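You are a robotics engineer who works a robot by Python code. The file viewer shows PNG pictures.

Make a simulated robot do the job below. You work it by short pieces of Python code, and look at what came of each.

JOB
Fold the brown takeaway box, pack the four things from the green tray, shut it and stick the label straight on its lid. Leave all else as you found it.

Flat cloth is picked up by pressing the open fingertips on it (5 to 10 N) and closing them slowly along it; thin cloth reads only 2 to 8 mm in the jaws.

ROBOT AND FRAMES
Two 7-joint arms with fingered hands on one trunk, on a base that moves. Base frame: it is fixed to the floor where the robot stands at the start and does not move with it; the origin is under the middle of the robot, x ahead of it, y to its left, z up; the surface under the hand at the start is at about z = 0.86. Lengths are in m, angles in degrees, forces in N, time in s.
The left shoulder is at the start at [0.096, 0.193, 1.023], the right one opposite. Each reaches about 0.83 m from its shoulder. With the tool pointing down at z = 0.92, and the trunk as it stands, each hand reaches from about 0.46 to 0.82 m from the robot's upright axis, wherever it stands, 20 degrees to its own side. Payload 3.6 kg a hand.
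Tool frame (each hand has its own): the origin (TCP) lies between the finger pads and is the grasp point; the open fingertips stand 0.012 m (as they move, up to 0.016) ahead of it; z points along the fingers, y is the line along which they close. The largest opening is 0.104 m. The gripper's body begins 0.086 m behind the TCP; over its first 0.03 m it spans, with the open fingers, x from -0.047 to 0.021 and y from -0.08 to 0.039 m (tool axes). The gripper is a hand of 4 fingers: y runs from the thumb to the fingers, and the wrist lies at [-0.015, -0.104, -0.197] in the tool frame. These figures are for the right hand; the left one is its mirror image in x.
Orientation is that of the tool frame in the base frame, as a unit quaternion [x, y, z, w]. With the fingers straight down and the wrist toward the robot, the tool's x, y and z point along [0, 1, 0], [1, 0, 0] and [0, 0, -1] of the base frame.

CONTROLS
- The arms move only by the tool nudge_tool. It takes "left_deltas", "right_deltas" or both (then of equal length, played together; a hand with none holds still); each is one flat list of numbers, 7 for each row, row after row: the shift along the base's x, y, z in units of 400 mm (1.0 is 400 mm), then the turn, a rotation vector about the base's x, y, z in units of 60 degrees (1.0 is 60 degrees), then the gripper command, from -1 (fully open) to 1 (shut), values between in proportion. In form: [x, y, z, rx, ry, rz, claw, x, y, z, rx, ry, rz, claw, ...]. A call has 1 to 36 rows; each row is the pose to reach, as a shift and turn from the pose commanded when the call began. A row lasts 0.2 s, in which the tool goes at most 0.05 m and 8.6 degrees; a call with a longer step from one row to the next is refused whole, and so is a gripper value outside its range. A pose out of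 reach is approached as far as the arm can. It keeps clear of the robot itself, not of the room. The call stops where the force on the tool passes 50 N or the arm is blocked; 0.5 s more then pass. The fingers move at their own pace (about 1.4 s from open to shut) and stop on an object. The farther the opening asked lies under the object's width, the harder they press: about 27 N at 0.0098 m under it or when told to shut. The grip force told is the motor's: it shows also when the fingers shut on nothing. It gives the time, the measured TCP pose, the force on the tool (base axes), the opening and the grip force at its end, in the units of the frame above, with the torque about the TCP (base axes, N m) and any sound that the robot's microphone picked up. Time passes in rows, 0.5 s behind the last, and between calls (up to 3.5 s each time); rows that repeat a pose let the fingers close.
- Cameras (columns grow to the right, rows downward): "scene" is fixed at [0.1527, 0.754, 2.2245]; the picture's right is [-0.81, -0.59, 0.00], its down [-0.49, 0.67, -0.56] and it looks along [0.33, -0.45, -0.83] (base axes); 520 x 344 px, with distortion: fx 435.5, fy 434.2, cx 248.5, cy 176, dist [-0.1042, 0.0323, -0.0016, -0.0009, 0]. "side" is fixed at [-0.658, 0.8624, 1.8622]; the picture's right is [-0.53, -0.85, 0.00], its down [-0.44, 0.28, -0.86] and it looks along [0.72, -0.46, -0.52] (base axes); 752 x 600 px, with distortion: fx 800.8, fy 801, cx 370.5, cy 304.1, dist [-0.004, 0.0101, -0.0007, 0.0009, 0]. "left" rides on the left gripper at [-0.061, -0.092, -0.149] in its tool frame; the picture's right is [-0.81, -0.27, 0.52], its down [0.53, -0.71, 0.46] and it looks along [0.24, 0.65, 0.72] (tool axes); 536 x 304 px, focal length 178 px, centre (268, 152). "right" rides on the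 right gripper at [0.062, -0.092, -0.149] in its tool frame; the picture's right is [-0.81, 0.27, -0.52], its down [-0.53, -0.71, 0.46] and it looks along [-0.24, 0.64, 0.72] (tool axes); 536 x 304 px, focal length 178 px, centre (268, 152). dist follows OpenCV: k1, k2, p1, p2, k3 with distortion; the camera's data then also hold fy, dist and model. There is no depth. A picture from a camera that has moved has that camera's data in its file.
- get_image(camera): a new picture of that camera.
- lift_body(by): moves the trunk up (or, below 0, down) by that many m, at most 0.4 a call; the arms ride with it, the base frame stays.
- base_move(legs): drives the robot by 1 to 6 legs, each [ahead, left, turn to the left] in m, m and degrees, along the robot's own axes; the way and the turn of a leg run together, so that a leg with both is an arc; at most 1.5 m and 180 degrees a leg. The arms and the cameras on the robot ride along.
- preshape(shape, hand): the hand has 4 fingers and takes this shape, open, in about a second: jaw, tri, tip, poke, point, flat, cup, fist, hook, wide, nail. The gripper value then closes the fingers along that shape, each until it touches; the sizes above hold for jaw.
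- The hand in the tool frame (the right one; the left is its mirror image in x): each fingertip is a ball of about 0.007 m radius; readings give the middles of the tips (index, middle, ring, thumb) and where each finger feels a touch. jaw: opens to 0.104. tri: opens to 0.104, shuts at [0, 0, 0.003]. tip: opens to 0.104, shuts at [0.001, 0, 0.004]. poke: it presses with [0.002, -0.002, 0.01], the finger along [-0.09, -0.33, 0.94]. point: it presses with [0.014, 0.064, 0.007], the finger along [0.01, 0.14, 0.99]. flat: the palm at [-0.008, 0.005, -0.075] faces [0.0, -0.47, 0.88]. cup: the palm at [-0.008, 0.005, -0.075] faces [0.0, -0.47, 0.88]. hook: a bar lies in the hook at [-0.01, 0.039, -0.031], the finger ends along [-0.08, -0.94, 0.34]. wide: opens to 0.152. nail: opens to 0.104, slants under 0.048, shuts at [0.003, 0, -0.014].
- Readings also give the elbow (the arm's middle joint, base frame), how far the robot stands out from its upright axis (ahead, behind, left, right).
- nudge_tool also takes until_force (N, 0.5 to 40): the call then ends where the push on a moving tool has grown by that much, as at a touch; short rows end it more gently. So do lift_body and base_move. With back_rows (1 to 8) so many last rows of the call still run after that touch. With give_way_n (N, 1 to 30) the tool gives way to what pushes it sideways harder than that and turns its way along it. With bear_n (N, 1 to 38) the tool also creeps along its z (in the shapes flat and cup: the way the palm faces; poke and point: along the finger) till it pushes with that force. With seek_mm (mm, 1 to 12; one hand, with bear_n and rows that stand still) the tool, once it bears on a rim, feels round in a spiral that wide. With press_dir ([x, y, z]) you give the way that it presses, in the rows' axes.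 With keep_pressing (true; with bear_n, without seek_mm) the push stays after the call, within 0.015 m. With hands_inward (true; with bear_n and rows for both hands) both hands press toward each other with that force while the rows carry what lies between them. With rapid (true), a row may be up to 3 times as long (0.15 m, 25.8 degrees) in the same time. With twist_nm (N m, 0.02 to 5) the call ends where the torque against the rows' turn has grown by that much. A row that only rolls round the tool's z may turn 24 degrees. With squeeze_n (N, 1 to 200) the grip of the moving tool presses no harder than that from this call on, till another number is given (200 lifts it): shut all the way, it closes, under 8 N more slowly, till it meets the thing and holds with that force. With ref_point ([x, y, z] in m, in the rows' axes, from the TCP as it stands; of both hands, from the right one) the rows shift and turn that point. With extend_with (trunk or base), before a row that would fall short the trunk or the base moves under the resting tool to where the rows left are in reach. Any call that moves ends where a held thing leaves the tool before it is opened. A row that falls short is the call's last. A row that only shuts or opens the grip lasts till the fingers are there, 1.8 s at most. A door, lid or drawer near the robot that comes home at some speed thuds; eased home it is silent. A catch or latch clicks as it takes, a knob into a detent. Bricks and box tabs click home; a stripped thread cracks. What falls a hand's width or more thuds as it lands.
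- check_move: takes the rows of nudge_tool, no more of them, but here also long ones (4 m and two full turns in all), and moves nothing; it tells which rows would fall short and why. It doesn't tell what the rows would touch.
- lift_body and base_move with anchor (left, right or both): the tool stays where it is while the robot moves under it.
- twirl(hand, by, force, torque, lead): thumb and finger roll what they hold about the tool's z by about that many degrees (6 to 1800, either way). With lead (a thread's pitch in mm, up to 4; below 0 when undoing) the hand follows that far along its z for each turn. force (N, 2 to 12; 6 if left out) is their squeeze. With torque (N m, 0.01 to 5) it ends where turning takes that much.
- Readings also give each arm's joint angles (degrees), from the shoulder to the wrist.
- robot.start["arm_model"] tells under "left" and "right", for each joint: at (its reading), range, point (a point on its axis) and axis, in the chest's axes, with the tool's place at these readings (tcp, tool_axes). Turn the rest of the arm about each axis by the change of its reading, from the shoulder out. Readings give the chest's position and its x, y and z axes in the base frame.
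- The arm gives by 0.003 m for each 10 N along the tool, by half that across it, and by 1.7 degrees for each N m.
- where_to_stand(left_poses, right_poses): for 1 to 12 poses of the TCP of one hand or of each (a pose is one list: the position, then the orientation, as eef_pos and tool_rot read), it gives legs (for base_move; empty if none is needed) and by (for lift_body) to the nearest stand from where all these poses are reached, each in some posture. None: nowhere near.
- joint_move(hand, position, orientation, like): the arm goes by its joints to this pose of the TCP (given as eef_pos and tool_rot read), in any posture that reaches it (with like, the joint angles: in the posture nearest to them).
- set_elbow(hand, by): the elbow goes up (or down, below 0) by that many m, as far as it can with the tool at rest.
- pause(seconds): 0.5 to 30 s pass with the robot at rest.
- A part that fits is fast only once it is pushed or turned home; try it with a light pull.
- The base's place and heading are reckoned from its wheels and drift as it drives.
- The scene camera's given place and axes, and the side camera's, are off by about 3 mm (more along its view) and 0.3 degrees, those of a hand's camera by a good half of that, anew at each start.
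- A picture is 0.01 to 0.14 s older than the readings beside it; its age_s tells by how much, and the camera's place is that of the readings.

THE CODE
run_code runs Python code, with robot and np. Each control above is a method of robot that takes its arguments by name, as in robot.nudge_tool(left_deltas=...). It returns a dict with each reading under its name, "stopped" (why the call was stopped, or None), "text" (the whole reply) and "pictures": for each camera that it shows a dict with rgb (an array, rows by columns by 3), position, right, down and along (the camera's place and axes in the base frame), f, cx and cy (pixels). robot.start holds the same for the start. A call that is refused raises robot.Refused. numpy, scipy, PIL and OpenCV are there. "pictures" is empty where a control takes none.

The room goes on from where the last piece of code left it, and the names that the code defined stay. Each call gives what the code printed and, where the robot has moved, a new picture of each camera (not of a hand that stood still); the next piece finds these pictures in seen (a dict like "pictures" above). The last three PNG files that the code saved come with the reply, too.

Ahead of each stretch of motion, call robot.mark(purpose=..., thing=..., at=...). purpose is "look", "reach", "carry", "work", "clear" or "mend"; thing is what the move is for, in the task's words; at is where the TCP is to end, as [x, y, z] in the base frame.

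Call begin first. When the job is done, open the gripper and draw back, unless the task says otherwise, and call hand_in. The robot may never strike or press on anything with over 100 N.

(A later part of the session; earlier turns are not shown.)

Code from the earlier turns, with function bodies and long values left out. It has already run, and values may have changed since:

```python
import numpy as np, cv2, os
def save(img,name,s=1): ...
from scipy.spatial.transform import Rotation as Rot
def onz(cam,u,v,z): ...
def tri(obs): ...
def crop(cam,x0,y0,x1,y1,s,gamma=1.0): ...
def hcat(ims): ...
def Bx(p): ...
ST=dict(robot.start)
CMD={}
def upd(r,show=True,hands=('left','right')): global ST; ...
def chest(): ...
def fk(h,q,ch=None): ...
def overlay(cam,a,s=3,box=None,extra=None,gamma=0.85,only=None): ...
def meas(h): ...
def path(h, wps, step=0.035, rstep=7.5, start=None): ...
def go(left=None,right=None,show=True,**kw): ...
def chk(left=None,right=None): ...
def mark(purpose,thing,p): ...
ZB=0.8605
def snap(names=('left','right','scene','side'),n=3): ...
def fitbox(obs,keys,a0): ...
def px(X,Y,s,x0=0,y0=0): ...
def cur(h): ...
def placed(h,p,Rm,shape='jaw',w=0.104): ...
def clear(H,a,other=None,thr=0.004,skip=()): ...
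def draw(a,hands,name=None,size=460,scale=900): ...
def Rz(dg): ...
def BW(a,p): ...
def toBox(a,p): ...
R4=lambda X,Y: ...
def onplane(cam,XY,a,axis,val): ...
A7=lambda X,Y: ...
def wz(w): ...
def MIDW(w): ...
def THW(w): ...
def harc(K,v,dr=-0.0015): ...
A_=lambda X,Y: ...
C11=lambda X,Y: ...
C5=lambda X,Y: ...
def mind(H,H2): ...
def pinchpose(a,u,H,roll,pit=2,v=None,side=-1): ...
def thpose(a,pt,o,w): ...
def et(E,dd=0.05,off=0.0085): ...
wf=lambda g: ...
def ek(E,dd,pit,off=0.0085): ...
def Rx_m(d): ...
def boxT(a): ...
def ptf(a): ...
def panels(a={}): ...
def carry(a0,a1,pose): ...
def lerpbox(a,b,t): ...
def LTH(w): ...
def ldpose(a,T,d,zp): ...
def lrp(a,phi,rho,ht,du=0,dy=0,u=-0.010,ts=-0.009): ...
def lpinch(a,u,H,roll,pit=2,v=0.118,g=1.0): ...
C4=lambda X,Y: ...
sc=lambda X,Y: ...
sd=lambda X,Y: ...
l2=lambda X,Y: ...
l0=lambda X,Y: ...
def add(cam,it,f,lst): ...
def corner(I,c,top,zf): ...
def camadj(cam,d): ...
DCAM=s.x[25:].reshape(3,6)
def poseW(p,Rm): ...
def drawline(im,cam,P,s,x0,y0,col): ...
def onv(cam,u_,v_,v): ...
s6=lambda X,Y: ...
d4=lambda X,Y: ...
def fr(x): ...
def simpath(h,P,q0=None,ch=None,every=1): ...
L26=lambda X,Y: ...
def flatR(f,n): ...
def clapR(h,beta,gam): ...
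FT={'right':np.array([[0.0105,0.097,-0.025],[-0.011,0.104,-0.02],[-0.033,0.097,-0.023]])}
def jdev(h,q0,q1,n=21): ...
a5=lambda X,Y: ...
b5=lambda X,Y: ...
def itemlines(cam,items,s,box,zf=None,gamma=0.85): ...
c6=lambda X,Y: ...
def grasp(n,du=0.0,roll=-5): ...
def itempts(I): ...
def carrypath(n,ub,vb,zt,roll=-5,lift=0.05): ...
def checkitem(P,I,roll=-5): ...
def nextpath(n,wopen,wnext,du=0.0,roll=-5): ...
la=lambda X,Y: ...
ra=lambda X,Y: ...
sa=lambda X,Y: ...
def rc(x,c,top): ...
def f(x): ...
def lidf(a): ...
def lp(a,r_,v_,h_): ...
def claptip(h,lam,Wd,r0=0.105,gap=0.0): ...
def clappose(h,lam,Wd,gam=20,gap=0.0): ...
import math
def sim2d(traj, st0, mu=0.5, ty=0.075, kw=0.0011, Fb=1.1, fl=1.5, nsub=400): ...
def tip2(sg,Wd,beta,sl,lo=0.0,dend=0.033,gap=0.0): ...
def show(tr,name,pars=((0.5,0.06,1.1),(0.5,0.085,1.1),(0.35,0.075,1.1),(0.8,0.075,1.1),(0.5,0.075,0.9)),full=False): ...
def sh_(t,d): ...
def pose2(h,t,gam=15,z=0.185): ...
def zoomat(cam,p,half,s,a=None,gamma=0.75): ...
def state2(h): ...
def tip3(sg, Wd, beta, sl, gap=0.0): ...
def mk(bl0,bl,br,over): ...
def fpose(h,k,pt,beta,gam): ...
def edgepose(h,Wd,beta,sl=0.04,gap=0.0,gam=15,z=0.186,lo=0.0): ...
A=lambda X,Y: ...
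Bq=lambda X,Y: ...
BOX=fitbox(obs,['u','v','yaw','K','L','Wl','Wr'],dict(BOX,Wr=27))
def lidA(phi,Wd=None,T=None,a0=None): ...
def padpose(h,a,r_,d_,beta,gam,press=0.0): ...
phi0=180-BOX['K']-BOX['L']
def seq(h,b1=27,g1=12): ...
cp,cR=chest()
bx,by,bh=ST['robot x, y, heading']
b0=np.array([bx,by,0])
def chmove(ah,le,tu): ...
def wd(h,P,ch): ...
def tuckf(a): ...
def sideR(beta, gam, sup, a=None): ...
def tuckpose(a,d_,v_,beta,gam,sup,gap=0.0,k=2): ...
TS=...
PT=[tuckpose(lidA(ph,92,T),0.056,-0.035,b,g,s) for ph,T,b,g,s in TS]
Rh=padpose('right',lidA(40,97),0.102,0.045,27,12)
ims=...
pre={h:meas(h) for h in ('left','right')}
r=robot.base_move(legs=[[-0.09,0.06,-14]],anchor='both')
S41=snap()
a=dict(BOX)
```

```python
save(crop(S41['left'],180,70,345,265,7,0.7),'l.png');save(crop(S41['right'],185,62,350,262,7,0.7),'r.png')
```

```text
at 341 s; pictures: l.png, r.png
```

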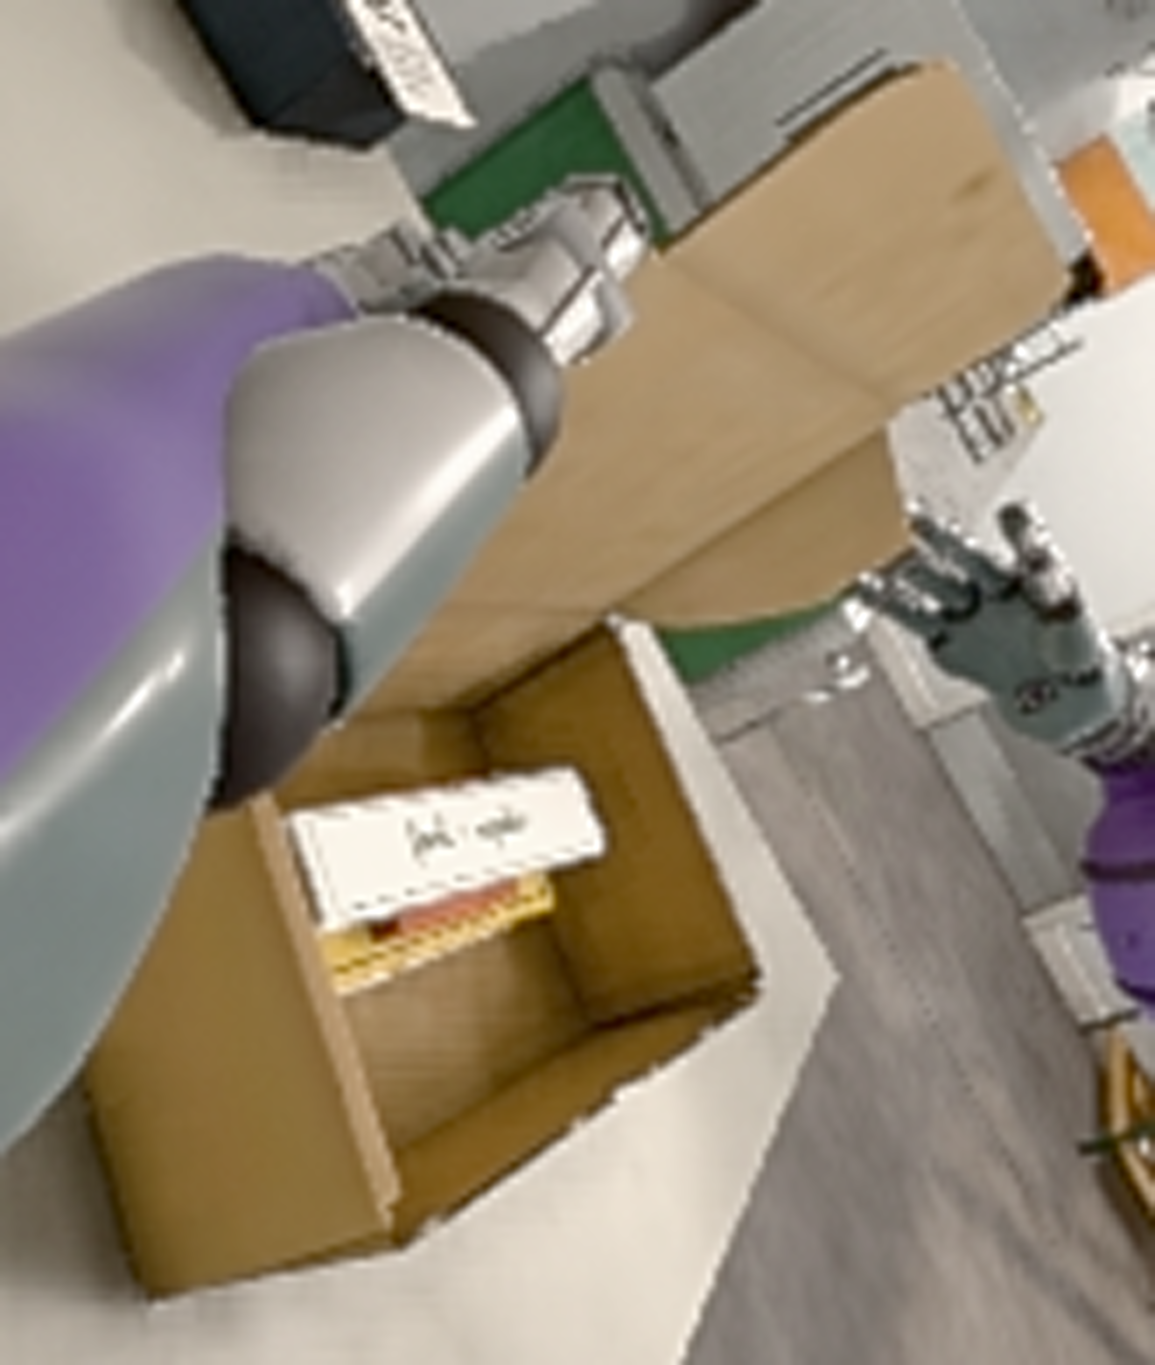

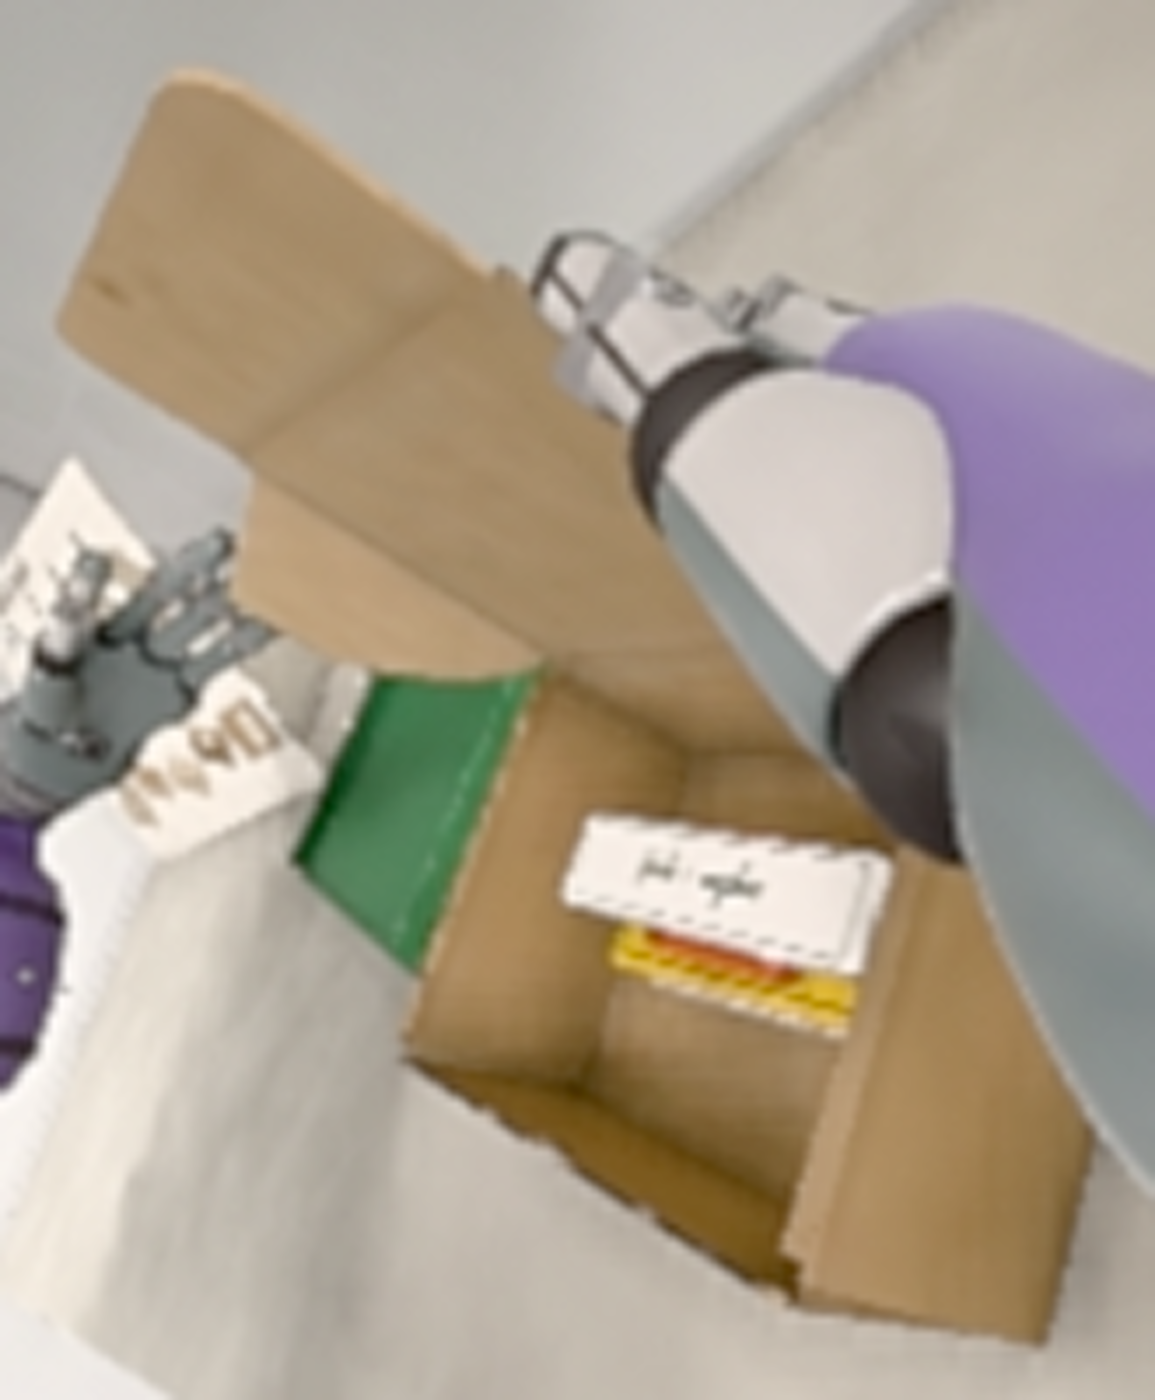

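```python
Lc,Rc=S41['left'],S41['right']
pl=lambda X,Y:px(X,Y,7,180,70);pr=lambda X,Y:px(X,Y,7,185,62)
for n,l,r_ in [('FL top',(408,1245),(405,1057)),('FR top',(760,990),(795,1305)),('spot',(970,187),(110,290)),('LT left',(668,245),(247,455)),('LT right',(888,415),(490,275))]:
    p,res=tri([(Lc,*pl(*l)),(Rc,*pr(*r_))]);print(n,toBox(BOX,Bx(p)).round(4),res)
print('FL bot',toBox(BOX,Bx(onz(Lc,*pl(150,1300),0.86))).round(4),'FR bot',toBox(BOX,Bx(onz(Rc,*pr(1047,1345),0.86))).round(4))
print('model tuck hinge',toBox(BOX,lp(BOX,0.15,0.105,0)).round(4),toBox(BOX,lp(BOX,0,0,0)).round(4))
```

```text
FL top [-0.0887  0.1118  0.0833] [array([-0.2, -0.3]), array([-0.1,  0.2])]
FR top [-0.0869 -0.1195  0.0805] [array([0.2, 0.4]), array([ 0.3, -0.7])]
spot [0.0936 0.0259 0.2954] [array([ 1.6, -1.1]), array([1.5, 0.9])]
LT left [0.0901 0.0983 0.2334] [array([ 0.2, -0.4]), array([0.1, 0.2])]
LT right [ 0.0909 -0.1049  0.2298] [array([ 1. , -1.4]), array([1.6, 2.4])]
FL bot [-0.0824  0.1138 -0.0005] FR bot [-0.0812 -0.1218 -0.0005]
model tuck hinge [0.0874 0.105  0.2312] [0.082  0.     0.0813]
at 341 s; pictures: none, as the robot has not moved
```

```python
d=Rz(BOX['yaw'])@np.array([-0.002,-0.0035,0]);BOX['u']+=d[0];BOX['v']+=d[1];BOX['L']=0.3
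phi0=180-BOX['K']-BOX['L']
RR={'left':0.108,'right':0.103}
def clapP(h):
    P=[]
    for Wd in np.linspace(30,96,11):
        t=(Wd-30)/66;P.append(padpose(h,lidA(phi0,Wd),RR[h]-0.002*t,0.045,55+(28-55)*t,10+2*t,press=0.002*t))
    return P
PL,PR=clapP('left'),clapP('right')
for h,P in (('left',PL),('right',PR)):
    print(h,(P[0][0]-cur(h)[0]).round(4))
    for Wd,p in list(zip(np.linspace(30,96,11),P))[::2]: print('  ',round(Wd),clear(placed(h,p[0],p[1],'flat'),lidA(phi0,Wd),thr=0.003))
c=chk(PL,PR)
if 'every row' in c['text']:
    mark('work','wings of the lid',PR[-1][0])
    r=go(left=PL,right=PR)
    print(r.get('left_touch'),r.get('right_touch'));print(r['left_fingertips'],r['right_fingertips'])
    S42=snap()
    a=lidA(phi0,96)
    save(overlay(S42['left'],a,3),'l.png');save(overlay(S42['right'],a,3),'r.png');save(zoomat(camadj(S42['scene'],DCAM[0]),[0.03,0.03,0.98],70,7,a),'s.png')
```

```text
left [-0.0046 -0.0046 -0.0008]
   30 ['idx-Wl 0', 'mid-Wl -2', 'ring-Wl -1']
   43 ['idx-Wl 1', 'mid-Wl -1', 'ring-Wl 0']
   56 ['idx-Wl 1', 'mid-Wl -1', 'ring-Wl 1']
   70 ['idx-Wl 1', 'mid-Wl -1', 'ring-Wl 3']
   83 ['idx-Wl 2', 'mid-Wl -1']
   96 ['idx-Wl 2', 'mid-Wl -1']
right [-0.0038  0.0028  0.0021]
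   30 ['idx-Wr -1', 'mid-Wr -2', 'ring-Wr -1']
   43 ['idx-Wr -0', 'mid-Wr -1', 'ring-Wr 0']
   56 ['idx-Wr 0', 'mid-Wr -1', 'ring-Wr 1']
   70 ['idx-Wr 1', 'mid-Wr -1', 'ring-Wr 3']
   83 ['idx-Wr 1', 'mid-Wr -1']
   96 ['idx-Wr 2', 'mid-Wr -1']
every row is in reach
left fingertips at the last pose, as now bent (base frame): [[0.527, -0.187, 1.075], [0.529, -0.193, 1.05], [0.522, -0.181, 1.032], [0.508, -0.153, 1.112]]
right fingertips at the last pose, as now bent (base frame): [[0.405, -0.379, 1.07], [0.412, -0.38, 1.046], [0.398, -0.38, 1.025], [0.366, -0.377, 1.107]]
t 343.8 stopped: None
  left B [-0.0382  0.1353  1.0792] y [ 0.96 -0.23 -0.18] z [-0.25 -0.96 -0.1 ] F_B [0.8 1.7 0.4] w 0.0961 gf 0.0 q [-1.4, 23.8, 12.3, 119.1, 90.0, -60.3, 37.1]
  right B [-0.0838 -0.0378  1.0732] y [ 0.95 -0.27 -0.18] z [ 0.25  0.96 -0.1 ] F_B [ 0.1 -2.9 -0.2] w 0.0002 gf 0.1 q [0.1, 28.8, -7.7, 124.7, 75.2, -41.5, 50.2]
  > left_touch: [-, -, [0.0306, 0.0508, -0.0517], -]
  > right_touch: [-, -, [-0.0314, 0.0524, -0.0506], -]
  > left joints allow a turn about the tool's z of: [180.0, -180.0]
  > right joints allow a turn about the tool's z of: [170.0, -200.0]
[None, None, [0.0306, 0.0508, -0.0517], None] [None, None, [-0.0314, 0.0524, -0.0506], None]
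[[-0.0118, 0.0958, -0.025], [0.0108, 0.1053, -0.0185], [0.033, 0.0978, -0.0239], [-0.0393, 0.0559, -0.0472]] [[0.0122, 0.0965, -0.0249], [-0.0097, 0.1058, -0.0189], [-0.0327, 0.0992, -0.0251], [0.04, 0.0557, -0.0461]]
at 344 s; pictures: scene, right, left, side, l.png, r.png, s.png
```

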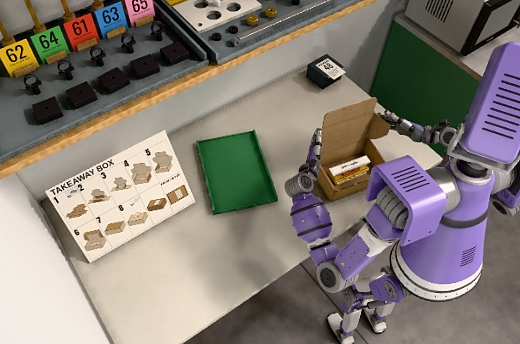

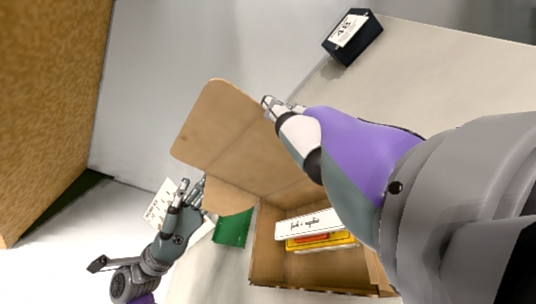

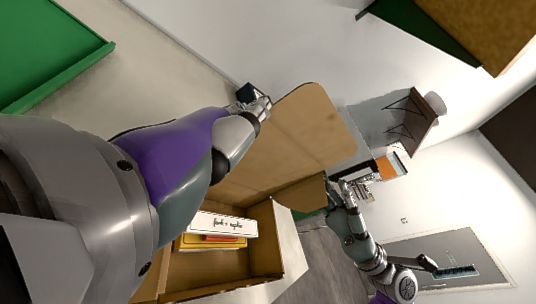

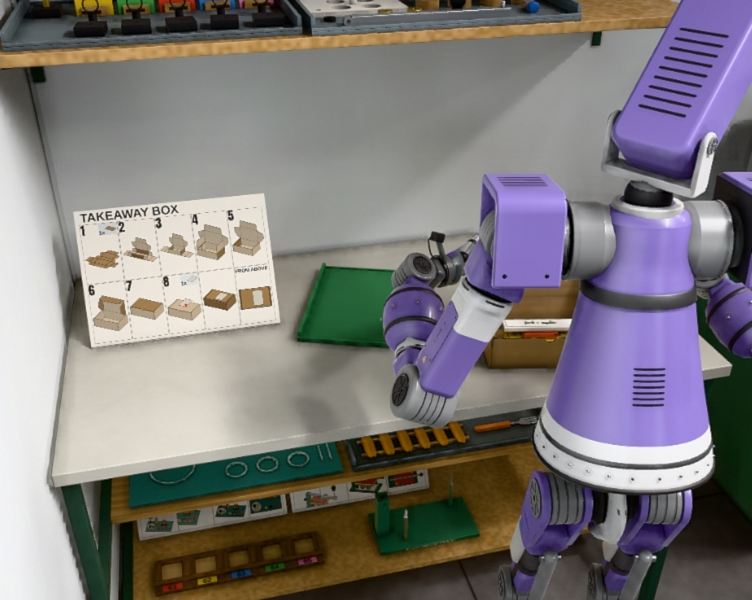

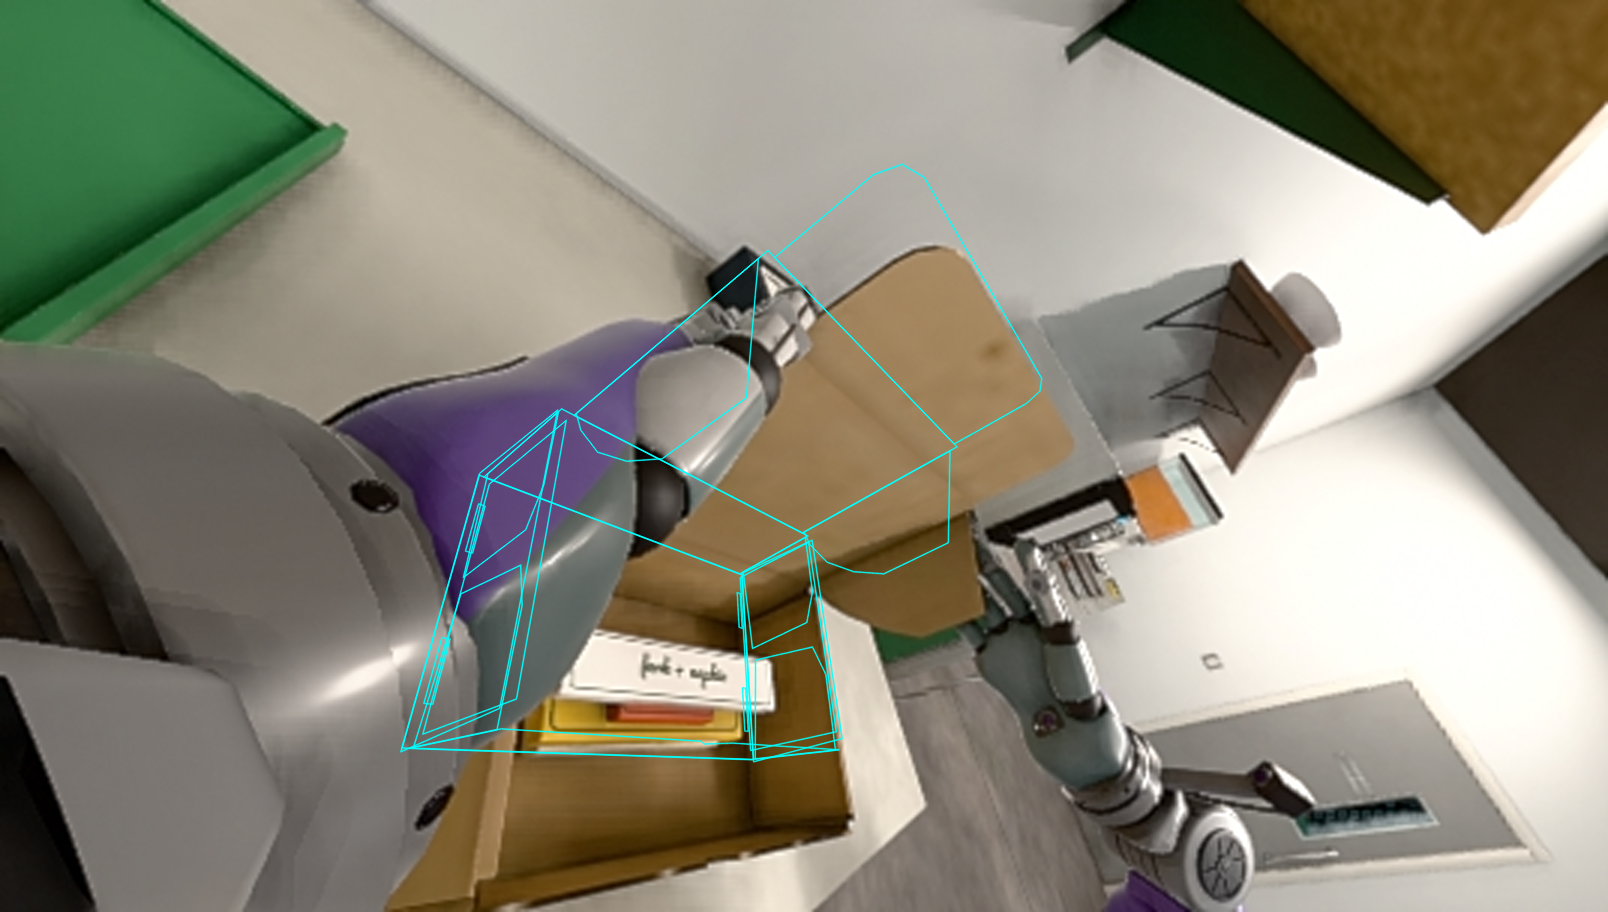

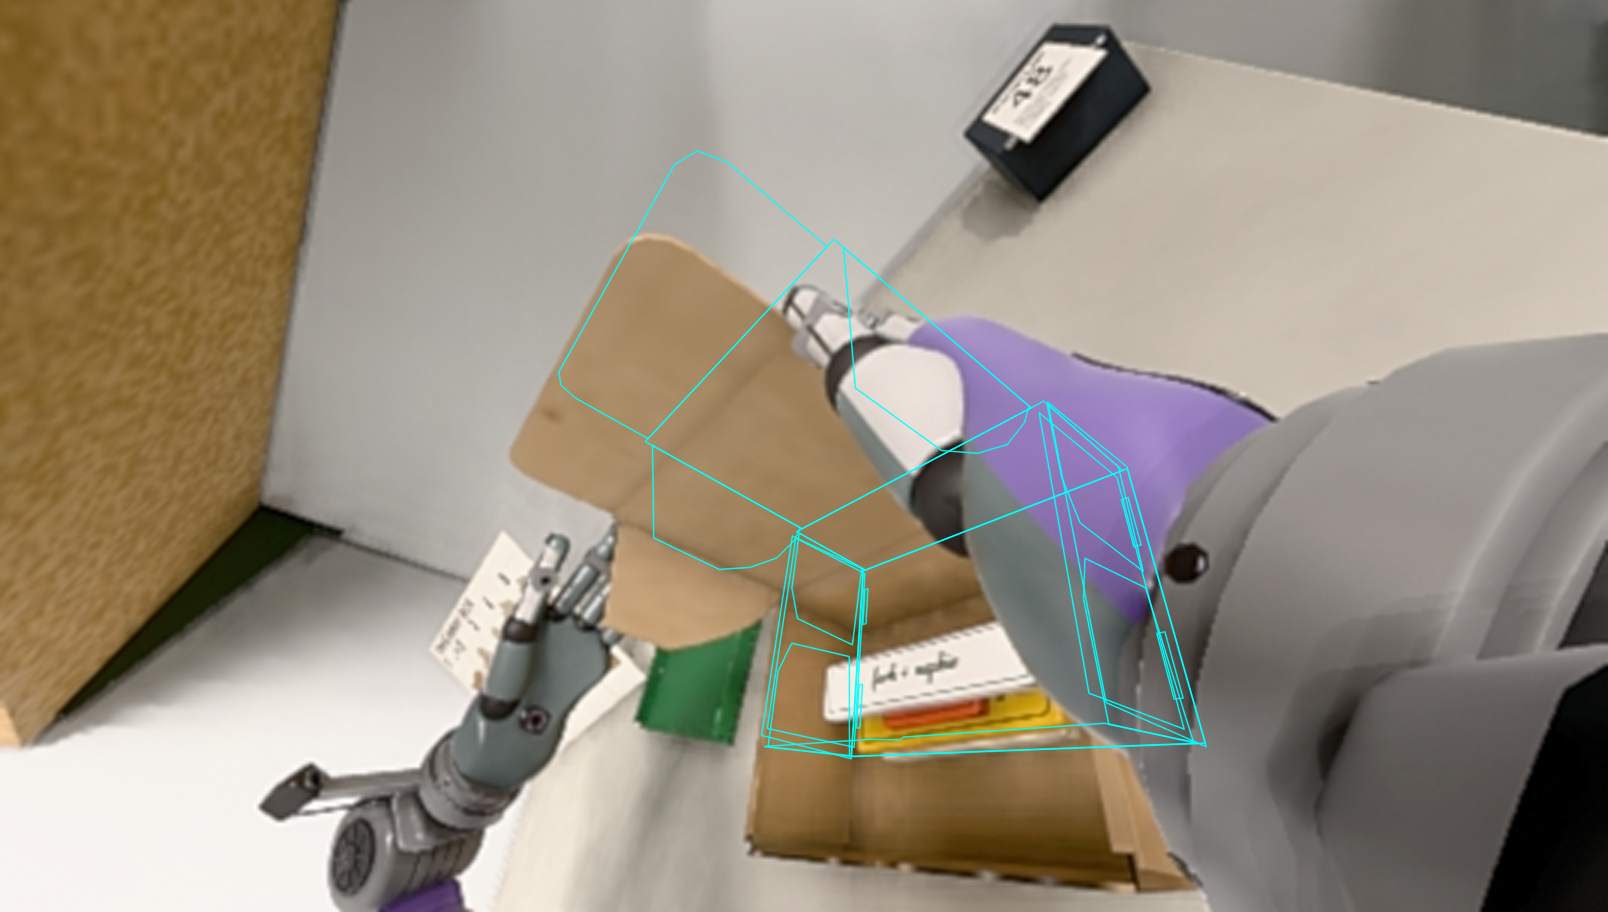

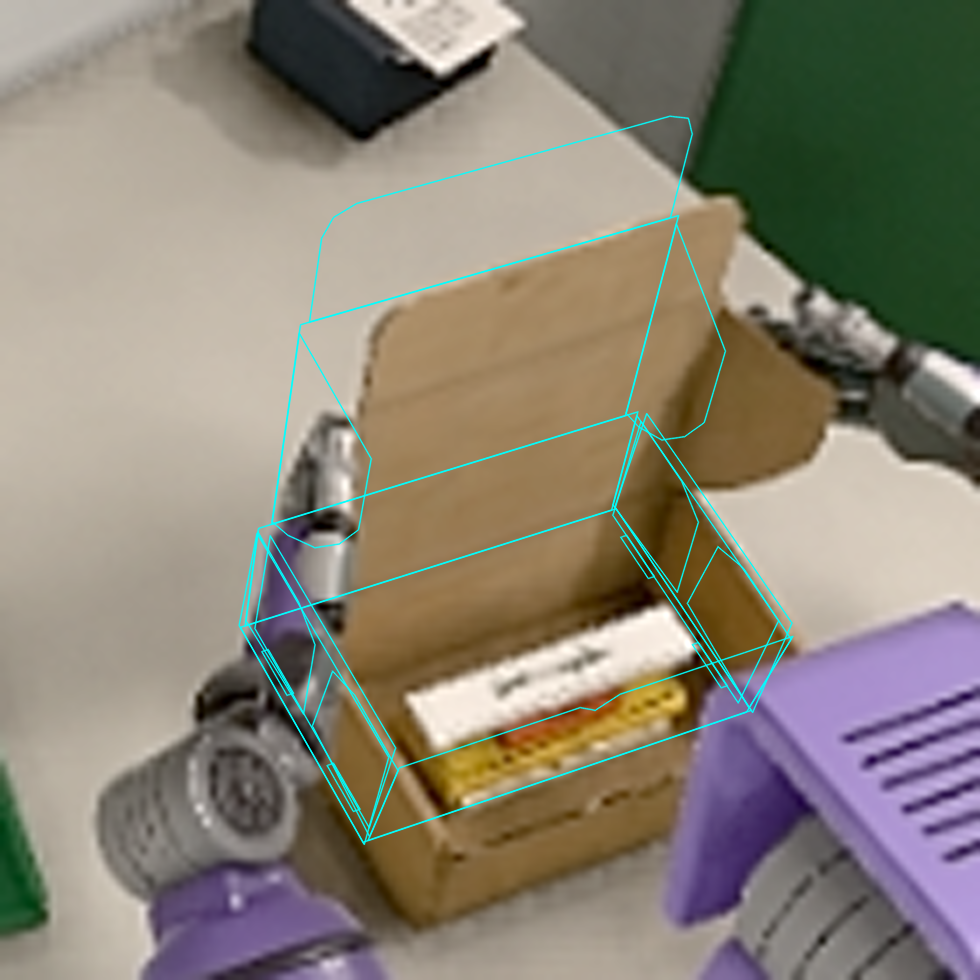

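```python
save(crop(S42['left'],120,70,380,304,5,0.7),'l.png');save(crop(S42['right'],160,65,420,304,5,0.7),'r.png')
for h in ('left','right'):
    p,Rm=meas(h);print(h,'touch in old box frame',toBox(BOX,p+Rm@np.array(ST[h+'_touch'][2])).round(4))
```

```text
left touch in old box frame [-0.014   0.1459  0.1849]
right touch in old box frame [-0.0131 -0.1429  0.1777]
at 344 s; pictures: l.png, r.png
```

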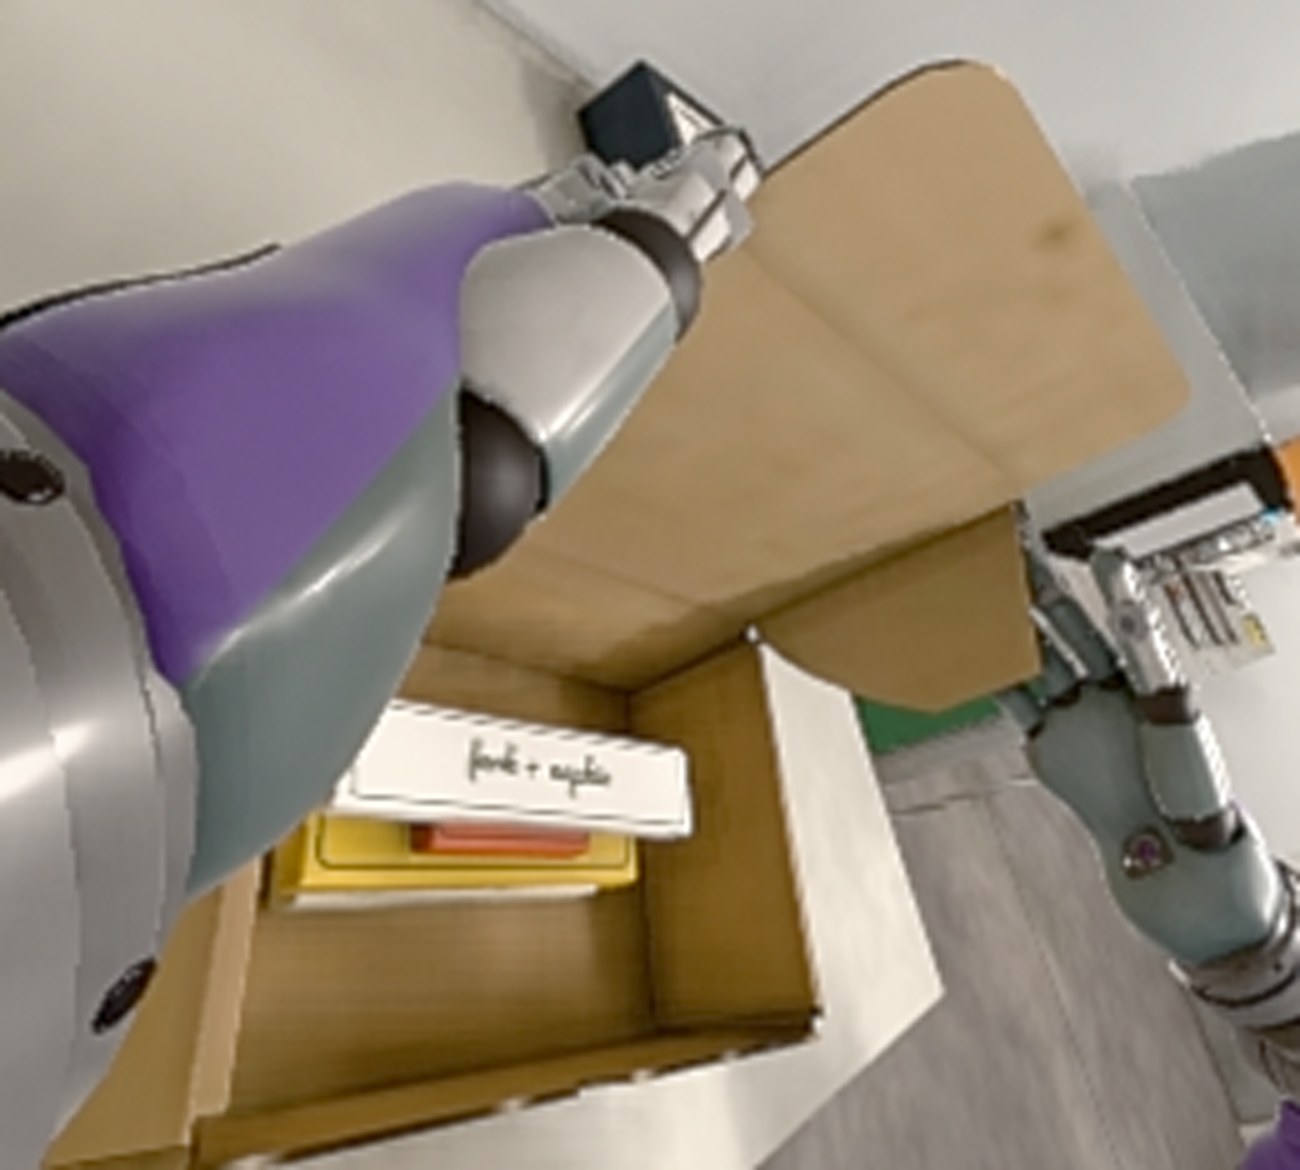

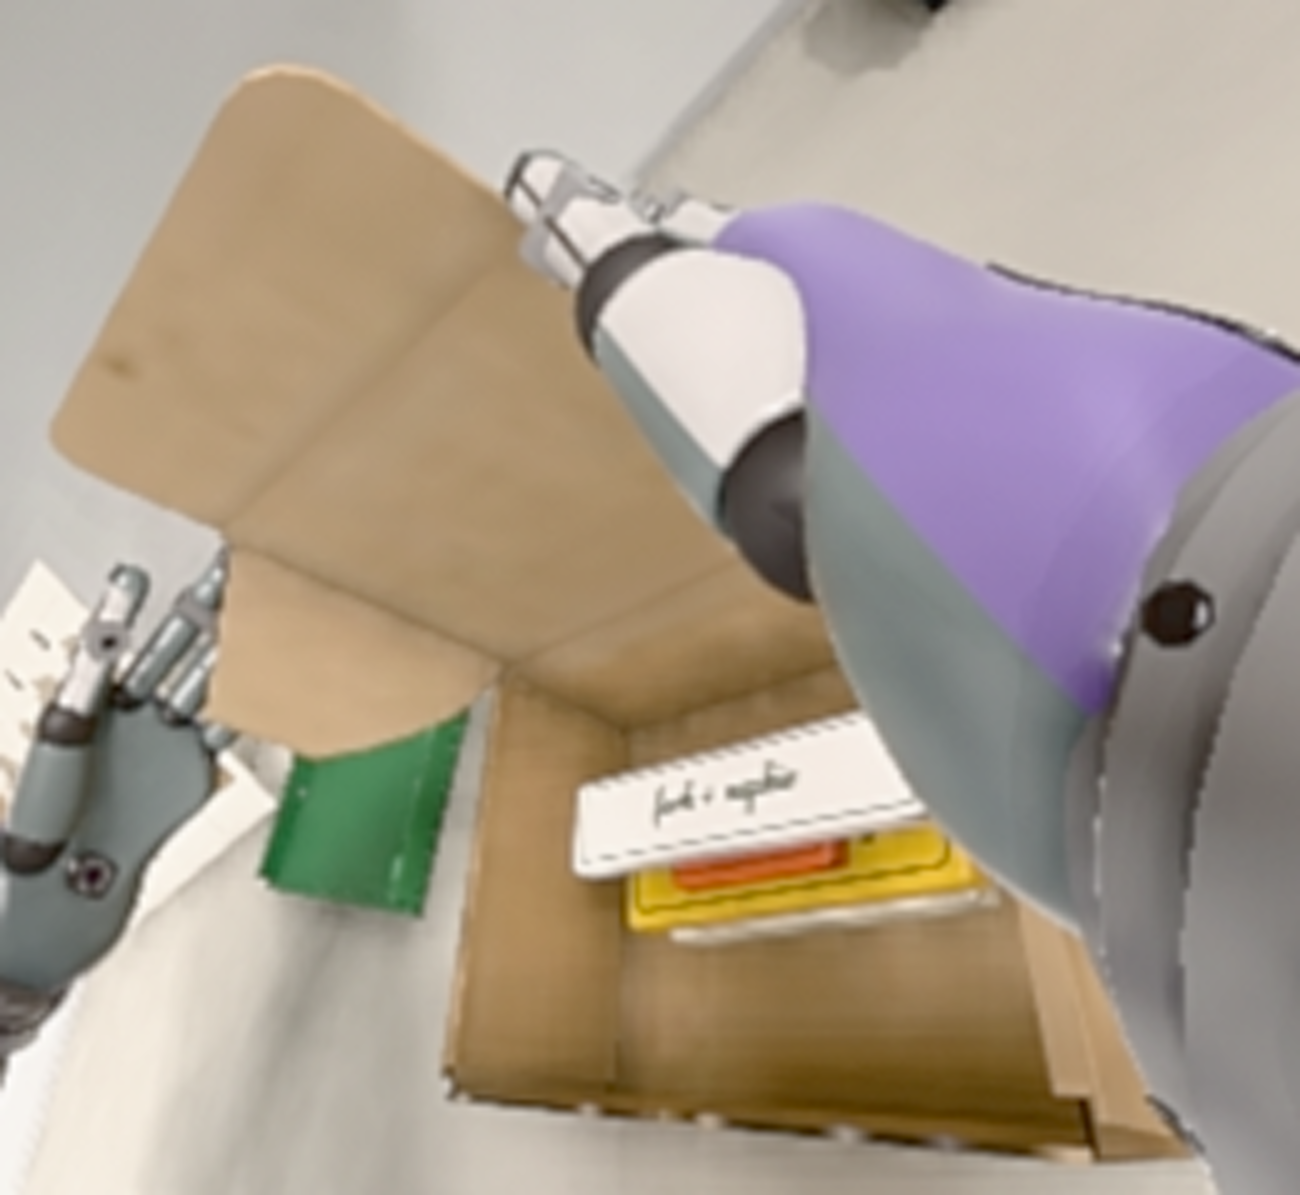

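```python
Lc,Rc=S42['left'],S42['right']
pl=lambda X,Y:px(X,Y,5,120,70);pr=lambda X,Y:px(X,Y,5,160,65)
obs=[(Lc,'F',(-0.158,-0.118),pl(815,1035)),(Rc,'F',(-0.158,0.118),pr(450,1098)),(Lc,'L',(0.308,-0.107),pl(1015,497)),(Rc,'L',(0.308,0.107),pr(225,533)),
(Lc,'L',(0.158,-0.11),pl(745,622)),(Rc,'L',(0.158,0.11),pr(505,665)),(Lc,'Wr',(0.277,-0.181),pl(1040,675)),(Lc,'Wr',(0.224,-0.181),pl(935,710)),(Rc,'Wl',(0.277,0.181),pr(205,715)),(Rc,'Wl',(0.224,0.181),pr(320,758)),
(Lc,'floor',(0.0745,-0.111),pl(630,695)),(Lc,'floor',(-0.0745,-0.111),pl(655,1030)),(Rc,'floor',(0.0745,0.111),pr(625,728)),(Rc,'floor',(-0.0745,0.111),pr(617,1085))]
a=fitbox(obs,['u','v','yaw','L','Wl','Wr','F'],dict(BOX,u=-0.05,Wl=60,Wr=60))
B0=dict(BOX);BOX.update(a)
print('shift in box frame',toBox(B0,[a['u'],a['v'],ZB]))
for h in ('left','right'):
    p,Rm=meas(h);t=p+Rm@np.array(ST[h+'_touch'][2]);o,er,ev,eh=lidf(BOX);q=t-o;print(h,'touch r,v,h',np.array([q@er,q@ev,q@eh]).round(4),'d',np.hypot(abs(q@ev)-0.11,q@eh).round(4),'W',np.degrees(np.arctan2(-q@eh,abs(q@ev)-0.11)).round(1))
print('front corners',BW(BOX,(-0.0765,0.122,0)),BW(BOX,(-0.0765,-0.122,0)))
save(hcat([overlay(Lc,BOX,3,(120,70,400,304)),overlay(Rc,BOX,3,(140,65,420,304))]),'a1.png')
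```

```text
{'u': -0.0541, 'v': 0.0494, 'yaw': -12.0548, 'L': 2.9211, 'Wl': 49.3447, 'Wr': 56.6392, 'F': 83.7117} res [ 0.8  0.8 -0.2 -0.8  1.9 -1.7 -0.1  0.9 -0.9 -0.3  1.6  0.   0.5 -0.6 -0.6  0.3  0.4  0.5 -0.2 -0.5 -2.  -1.4 -1.6  1.3  2.3  0.6  1.6  0.1]
shift in box frame [-0.0523  0.0034  0.    ]
left touch r,v,h [ 0.103   0.1407 -0.0391] d 0.0497 W 51.9
right touch r,v,h [ 0.0956 -0.1479 -0.0509] d 0.0635 W 53.3
front corners [-0.1034  0.1847  0.8605] [-0.1544 -0.0539  0.8605]
at 344 s; pictures: a1.png
```

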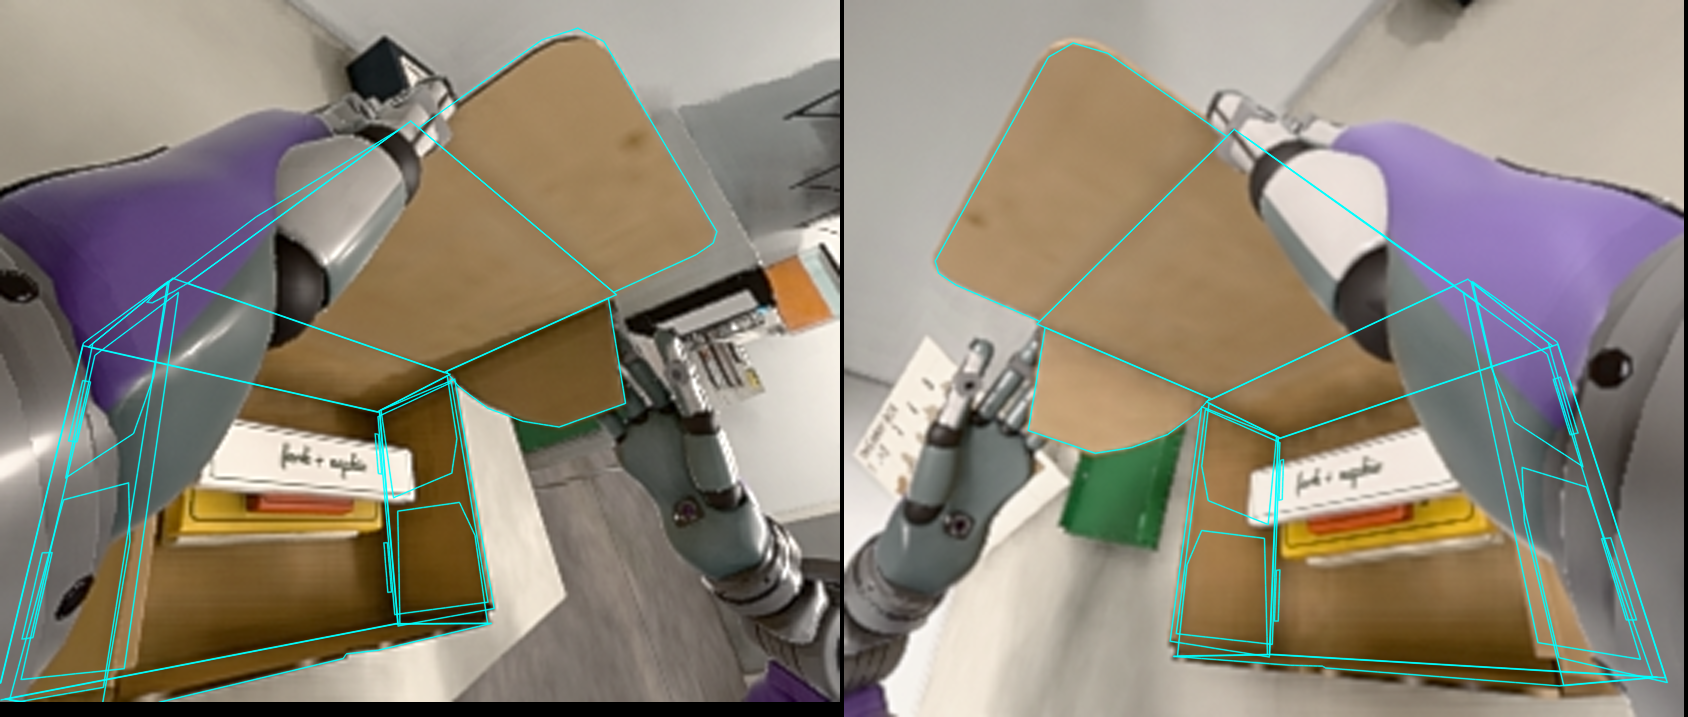

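```python
FD=np.array([0,0.882,0.471]);ND=np.array([0,-0.471,0.882])
phi0=180-BOX['K']-BOX['L'];print(phi0)
def shaftpose(h,a,fc,beta,gam,r_,press=0.0):
    sg=1 if h=='left' else -1;w=math.radians(a['Wl' if h=='left' else 'Wr'])
    c=lp(a,r_,sg*(0.11+0.071*math.cos(w)+0.0015-press),-0.071*math.sin(w))
    Rm=Rz(a['yaw']-BOX['yaw'])@clapR(h,beta,gam)
    pt=np.array([FT[h][1][0],0,0])+FD*fc+ND*(-0.068)
    return c-Rm@pt,Rm,-1
RR={'left':0.096,'right':0.089}
def clap2(h):
    r_=RR[h]
    w=[shaftpose(h,lidA(phi0,43),0.02,14,11,r_+0.016),shaftpose(h,lidA(phi0,40),0.046,0,10,r_+0.007)]
    P=path(h,w,step=0.012,rstep=5)
    n1=len(P)
    for Wd in (48,56,64,71,78): P.append(shaftpose(h,lidA(phi0,Wd),0.046,-1,10,r_+0.007,press=0.002*(Wd-40)/38))
    n2=len(P)
    for Wd,b in ((85,1),(90,6),(93,13),(96,20)): P.append(padpose(h,lidA(phi0,Wd),r_,0.033,b,10,press=0.003))
    return P,n1,n2
cp,cR=chest();bx,by,bh=ST['robot x, y, heading'];b0=np.array([bx,by,0]);print('base in box frame',toBox(BOX,Bx(b0+[0,0,0.86])).round(3),bh+17.8)
for mv in [(-0.11,0.02,2)]:
    ch=chmove(*mv);print(mv,toBox(BOX,Bx(ch[0])).round(3))
    for h in ('left','right'):
        P,n1,n2=clap2(h);print(n1,n2,len(P))
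        P2=P+[padpose(h,lidA(ph,96),RR[h],0.033,22,10,0.003) for ph in (80,68,55,42)]
        print(wd(h,P2,ch));q=simpath(h,[(*cur(h),-1)]+P2,ch=ch,every=3)
        print(np.array([toBox(BOX,p+Rm@FT[h][1]) for p,Rm,g in P]).round(4))
```

```text
90.93580954951237
base in box frame [-0.379 -0.032 -0.001] -14.099999999999998
(-0.11, 0.02, 2) [-0.496 -0.009  0.449]
7 12 16
[0.43 0.42 0.41 0.4  0.39 0.38 0.37 0.36 0.35 0.35 0.35 0.35 0.35 0.35 0.36 0.38 0.38 0.37 0.37 0.38]
0 [-0.038  0.135  1.078] [ 23.  21.  -1.  97.  86. -60.  36.] err 0.0 elbow [-0.36  0.42  1.03]
3 [-0.033  0.145  1.071] [ 15.  22.  -2. 105.  77. -46.  45.] err 0.0 elbow [-0.4   0.43  1.02]
6 [-0.036  0.147  1.065] [  7.  17.  -2. 114.  54. -36.  61.] err 0.0 elbow [-0.44  0.41  1.01]
9 [-0.054  0.133  1.064] [  3.  15.  -6. 119.  36. -32.  75.] err 0.0 elbow [-0.47  0.4   1.  ]
12 [-0.07   0.11   1.064] [  2.  14. -11. 122.  26. -31.  83.] err 0.0 elbow [-0.47  0.4   1.  ]
15 [-0.083  0.124  1.063] [  9.  39. -21. 117.  53. -19.  77.] err 0.0 elbow [-0.41  0.51  1.06]
18 [-0.12   0.146  1.043] [  2.  39. -13. 115.  92. -26.  37.] err 0.0 elbow [-0.44  0.51  1.06]
20 [-0.147  0.151  1.006] [ -6.  31.  -8. 113.  96. -31.  24.] err 0.0 elbow [-0.49  0.49  1.04]
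[[0.0999 0.115  0.188 ]
 [0.0991 0.1259 0.186 ]
 [0.0978 0.1366 0.1839]
 [0.096  0.1472 0.1819]
 [0.0897 0.1534 0.1808]
 [0.0828 0.1593 0.1796]
 [0.0753 0.1648 0.1785]
 [0.0682 0.1581 0.1786]
 [0.0621 0.1499 0.1787]
 [0.0572 0.1409 0.1788]
 [0.0539 0.1325 0.1788]
 [0.0515 0.1238 0.1789]
 [0.0512 0.1184 0.1778]
 [0.0506 0.1155 0.1778]
 [0.0503 0.1138 0.1778]
 [0.0502 0.112  0.1778]]
6 11 15
[0.41 0.41 0.4  0.39 0.38 0.37 0.36 0.36 0.35 0.35 0.35 0.35 0.36 0.37 0.38 0.38 0.37 0.38 0.38]
0 [-0.084 -0.039  1.073] [ 18.  27.  -8. 103.  84. -46.  42.] err 0.0 elbow [-0.52 -0.2   1.03]
3 [-0.074 -0.05   1.062] [ 13.  24.  -8. 107.  70. -37.  52.] err 0.0 elbow [-0.54 -0.18  1.02]
6 [-0.08  -0.045  1.057] [  5.  14.  -6. 116.  40. -32.  70.] err 0.0 elbow [-0.57 -0.12  1.  ]
9 [-0.091 -0.017  1.057] [  3.  14. -11. 119.  27. -30.  81.] err 0.0 elbow [-0.58 -0.11  1.  ]
12 [-0.095  0.004  1.056] [  3.  16. -15. 120.  23. -29.  87.] err 0.0 elbow [-0.58 -0.13  1.  ]
15 [-0.118 -0.015  1.056] [ 26.  54. -45. 113.  60.  -4.  83.] err 0.0 elbow [-0.54 -0.3   1.12]
18 [-0.165 -0.009  1.02 ] [ 23.  59. -53. 114.  60.   7.  80.] err 0.0 elbow [-0.56 -0.31  1.13]
19 [-0.175 -0.007  1.001] [ 22.  59. -56. 112.  59.  10.  80.] err 0.0 elbow [-0.56 -0.31  1.13]
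[[ 0.0923 -0.1288  0.1816]
 [ 0.0943 -0.1381  0.1783]
 [ 0.0959 -0.1472  0.1749]
 [ 0.0896 -0.1534  0.1738]
 [ 0.0827 -0.1593  0.1726]
 [ 0.0752 -0.1648  0.1715]
 [ 0.0681 -0.1581  0.1716]
 [ 0.062  -0.1499  0.1717]
 [ 0.0571 -0.1409  0.1718]
 [ 0.0537 -0.1325  0.1718]
 [ 0.0514 -0.1238  0.1719]
 [ 0.051  -0.1184  0.1708]
 [ 0.0504 -0.1155  0.1708]
 [ 0.0502 -0.1138  0.1708]
 [ 0.05   -0.112   0.1708]]
at 344 s; pictures: none, as the robot has not moved
```

```python
mark('mend','wings of the lid',cur('right')[0])
pre={h:meas(h) for h in ('left','right')}
r=robot.base_move(legs=[[-0.125,0.028,2]],anchor='both');upd(r)
print(r.get('robot x, y, heading'),Bx(r['chest position']))
CMD.clear()
for h in ('left','right'): print(h,(meas(h)[0]-pre[h][0]).round(4),np.degrees(Rot.from_matrix(meas(h)[1]@pre[h][1].T).as_rotvec()).round(1))
S43=snap()
save(hcat([overlay(S43['left'],BOX,3,(120,70,400,304)),overlay(S43['right'],BOX,3,(140,65,420,304))]),'a1.png')
(PL,_,_),(PR,_,_)=clap2('left'),clap2('right')
c=chk(PL,PR)
```

```text
t 347.2 stopped: None
  left B [-0.0355  0.1355  1.0785] y [ 0.96 -0.23 -0.18] z [-0.25 -0.96 -0.1 ] F_B [ 0.6  0.6 -0.9] w 0.0961 gf 0.0 q [25.2, 19.6, -2.1, 93.7, 84.8, -59.5, 35.0]
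  right B [-0.0812 -0.0388  1.0749] y [ 0.95 -0.25 -0.18] z [ 0.24  0.97 -0.1 ] F_B [-0.2 -1.1 -0.2] w 0.0959 gf 0.0 q [21.5, 27.3, -9.2, 99.1, 86.6, -46.6, 40.1]
  > left_touch: [-, -, [0.03, 0.0278, -0.0714], -]
  > right_touch: [-, -, [-0.0301, 0.03, -0.0701], -]
[-0.0405, 0.0112, -29.9] [-0.5524  0.1534  1.3088]
left [ 0.0027  0.0002 -0.0007] [-0.4  0.2  0. ]
right [ 0.0025 -0.001   0.0017] [0.2 0.  0.6]
every row is in reach
left fingertips at the last pose, as now bent (base frame): [[0.485, -0.157, 1.063], [0.49, -0.163, 1.038], [0.481, -0.152, 1.018], [0.46, -0.126, 1.098]]
right fingertips at the last pose, as now bent (base frame): [[0.372, -0.355, 1.055], [0.38, -0.356, 1.031], [0.366, -0.352, 1.01], [0.333, -0.348, 1.09]]
at 347 s; pictures: scene, right, side, a1.png
```

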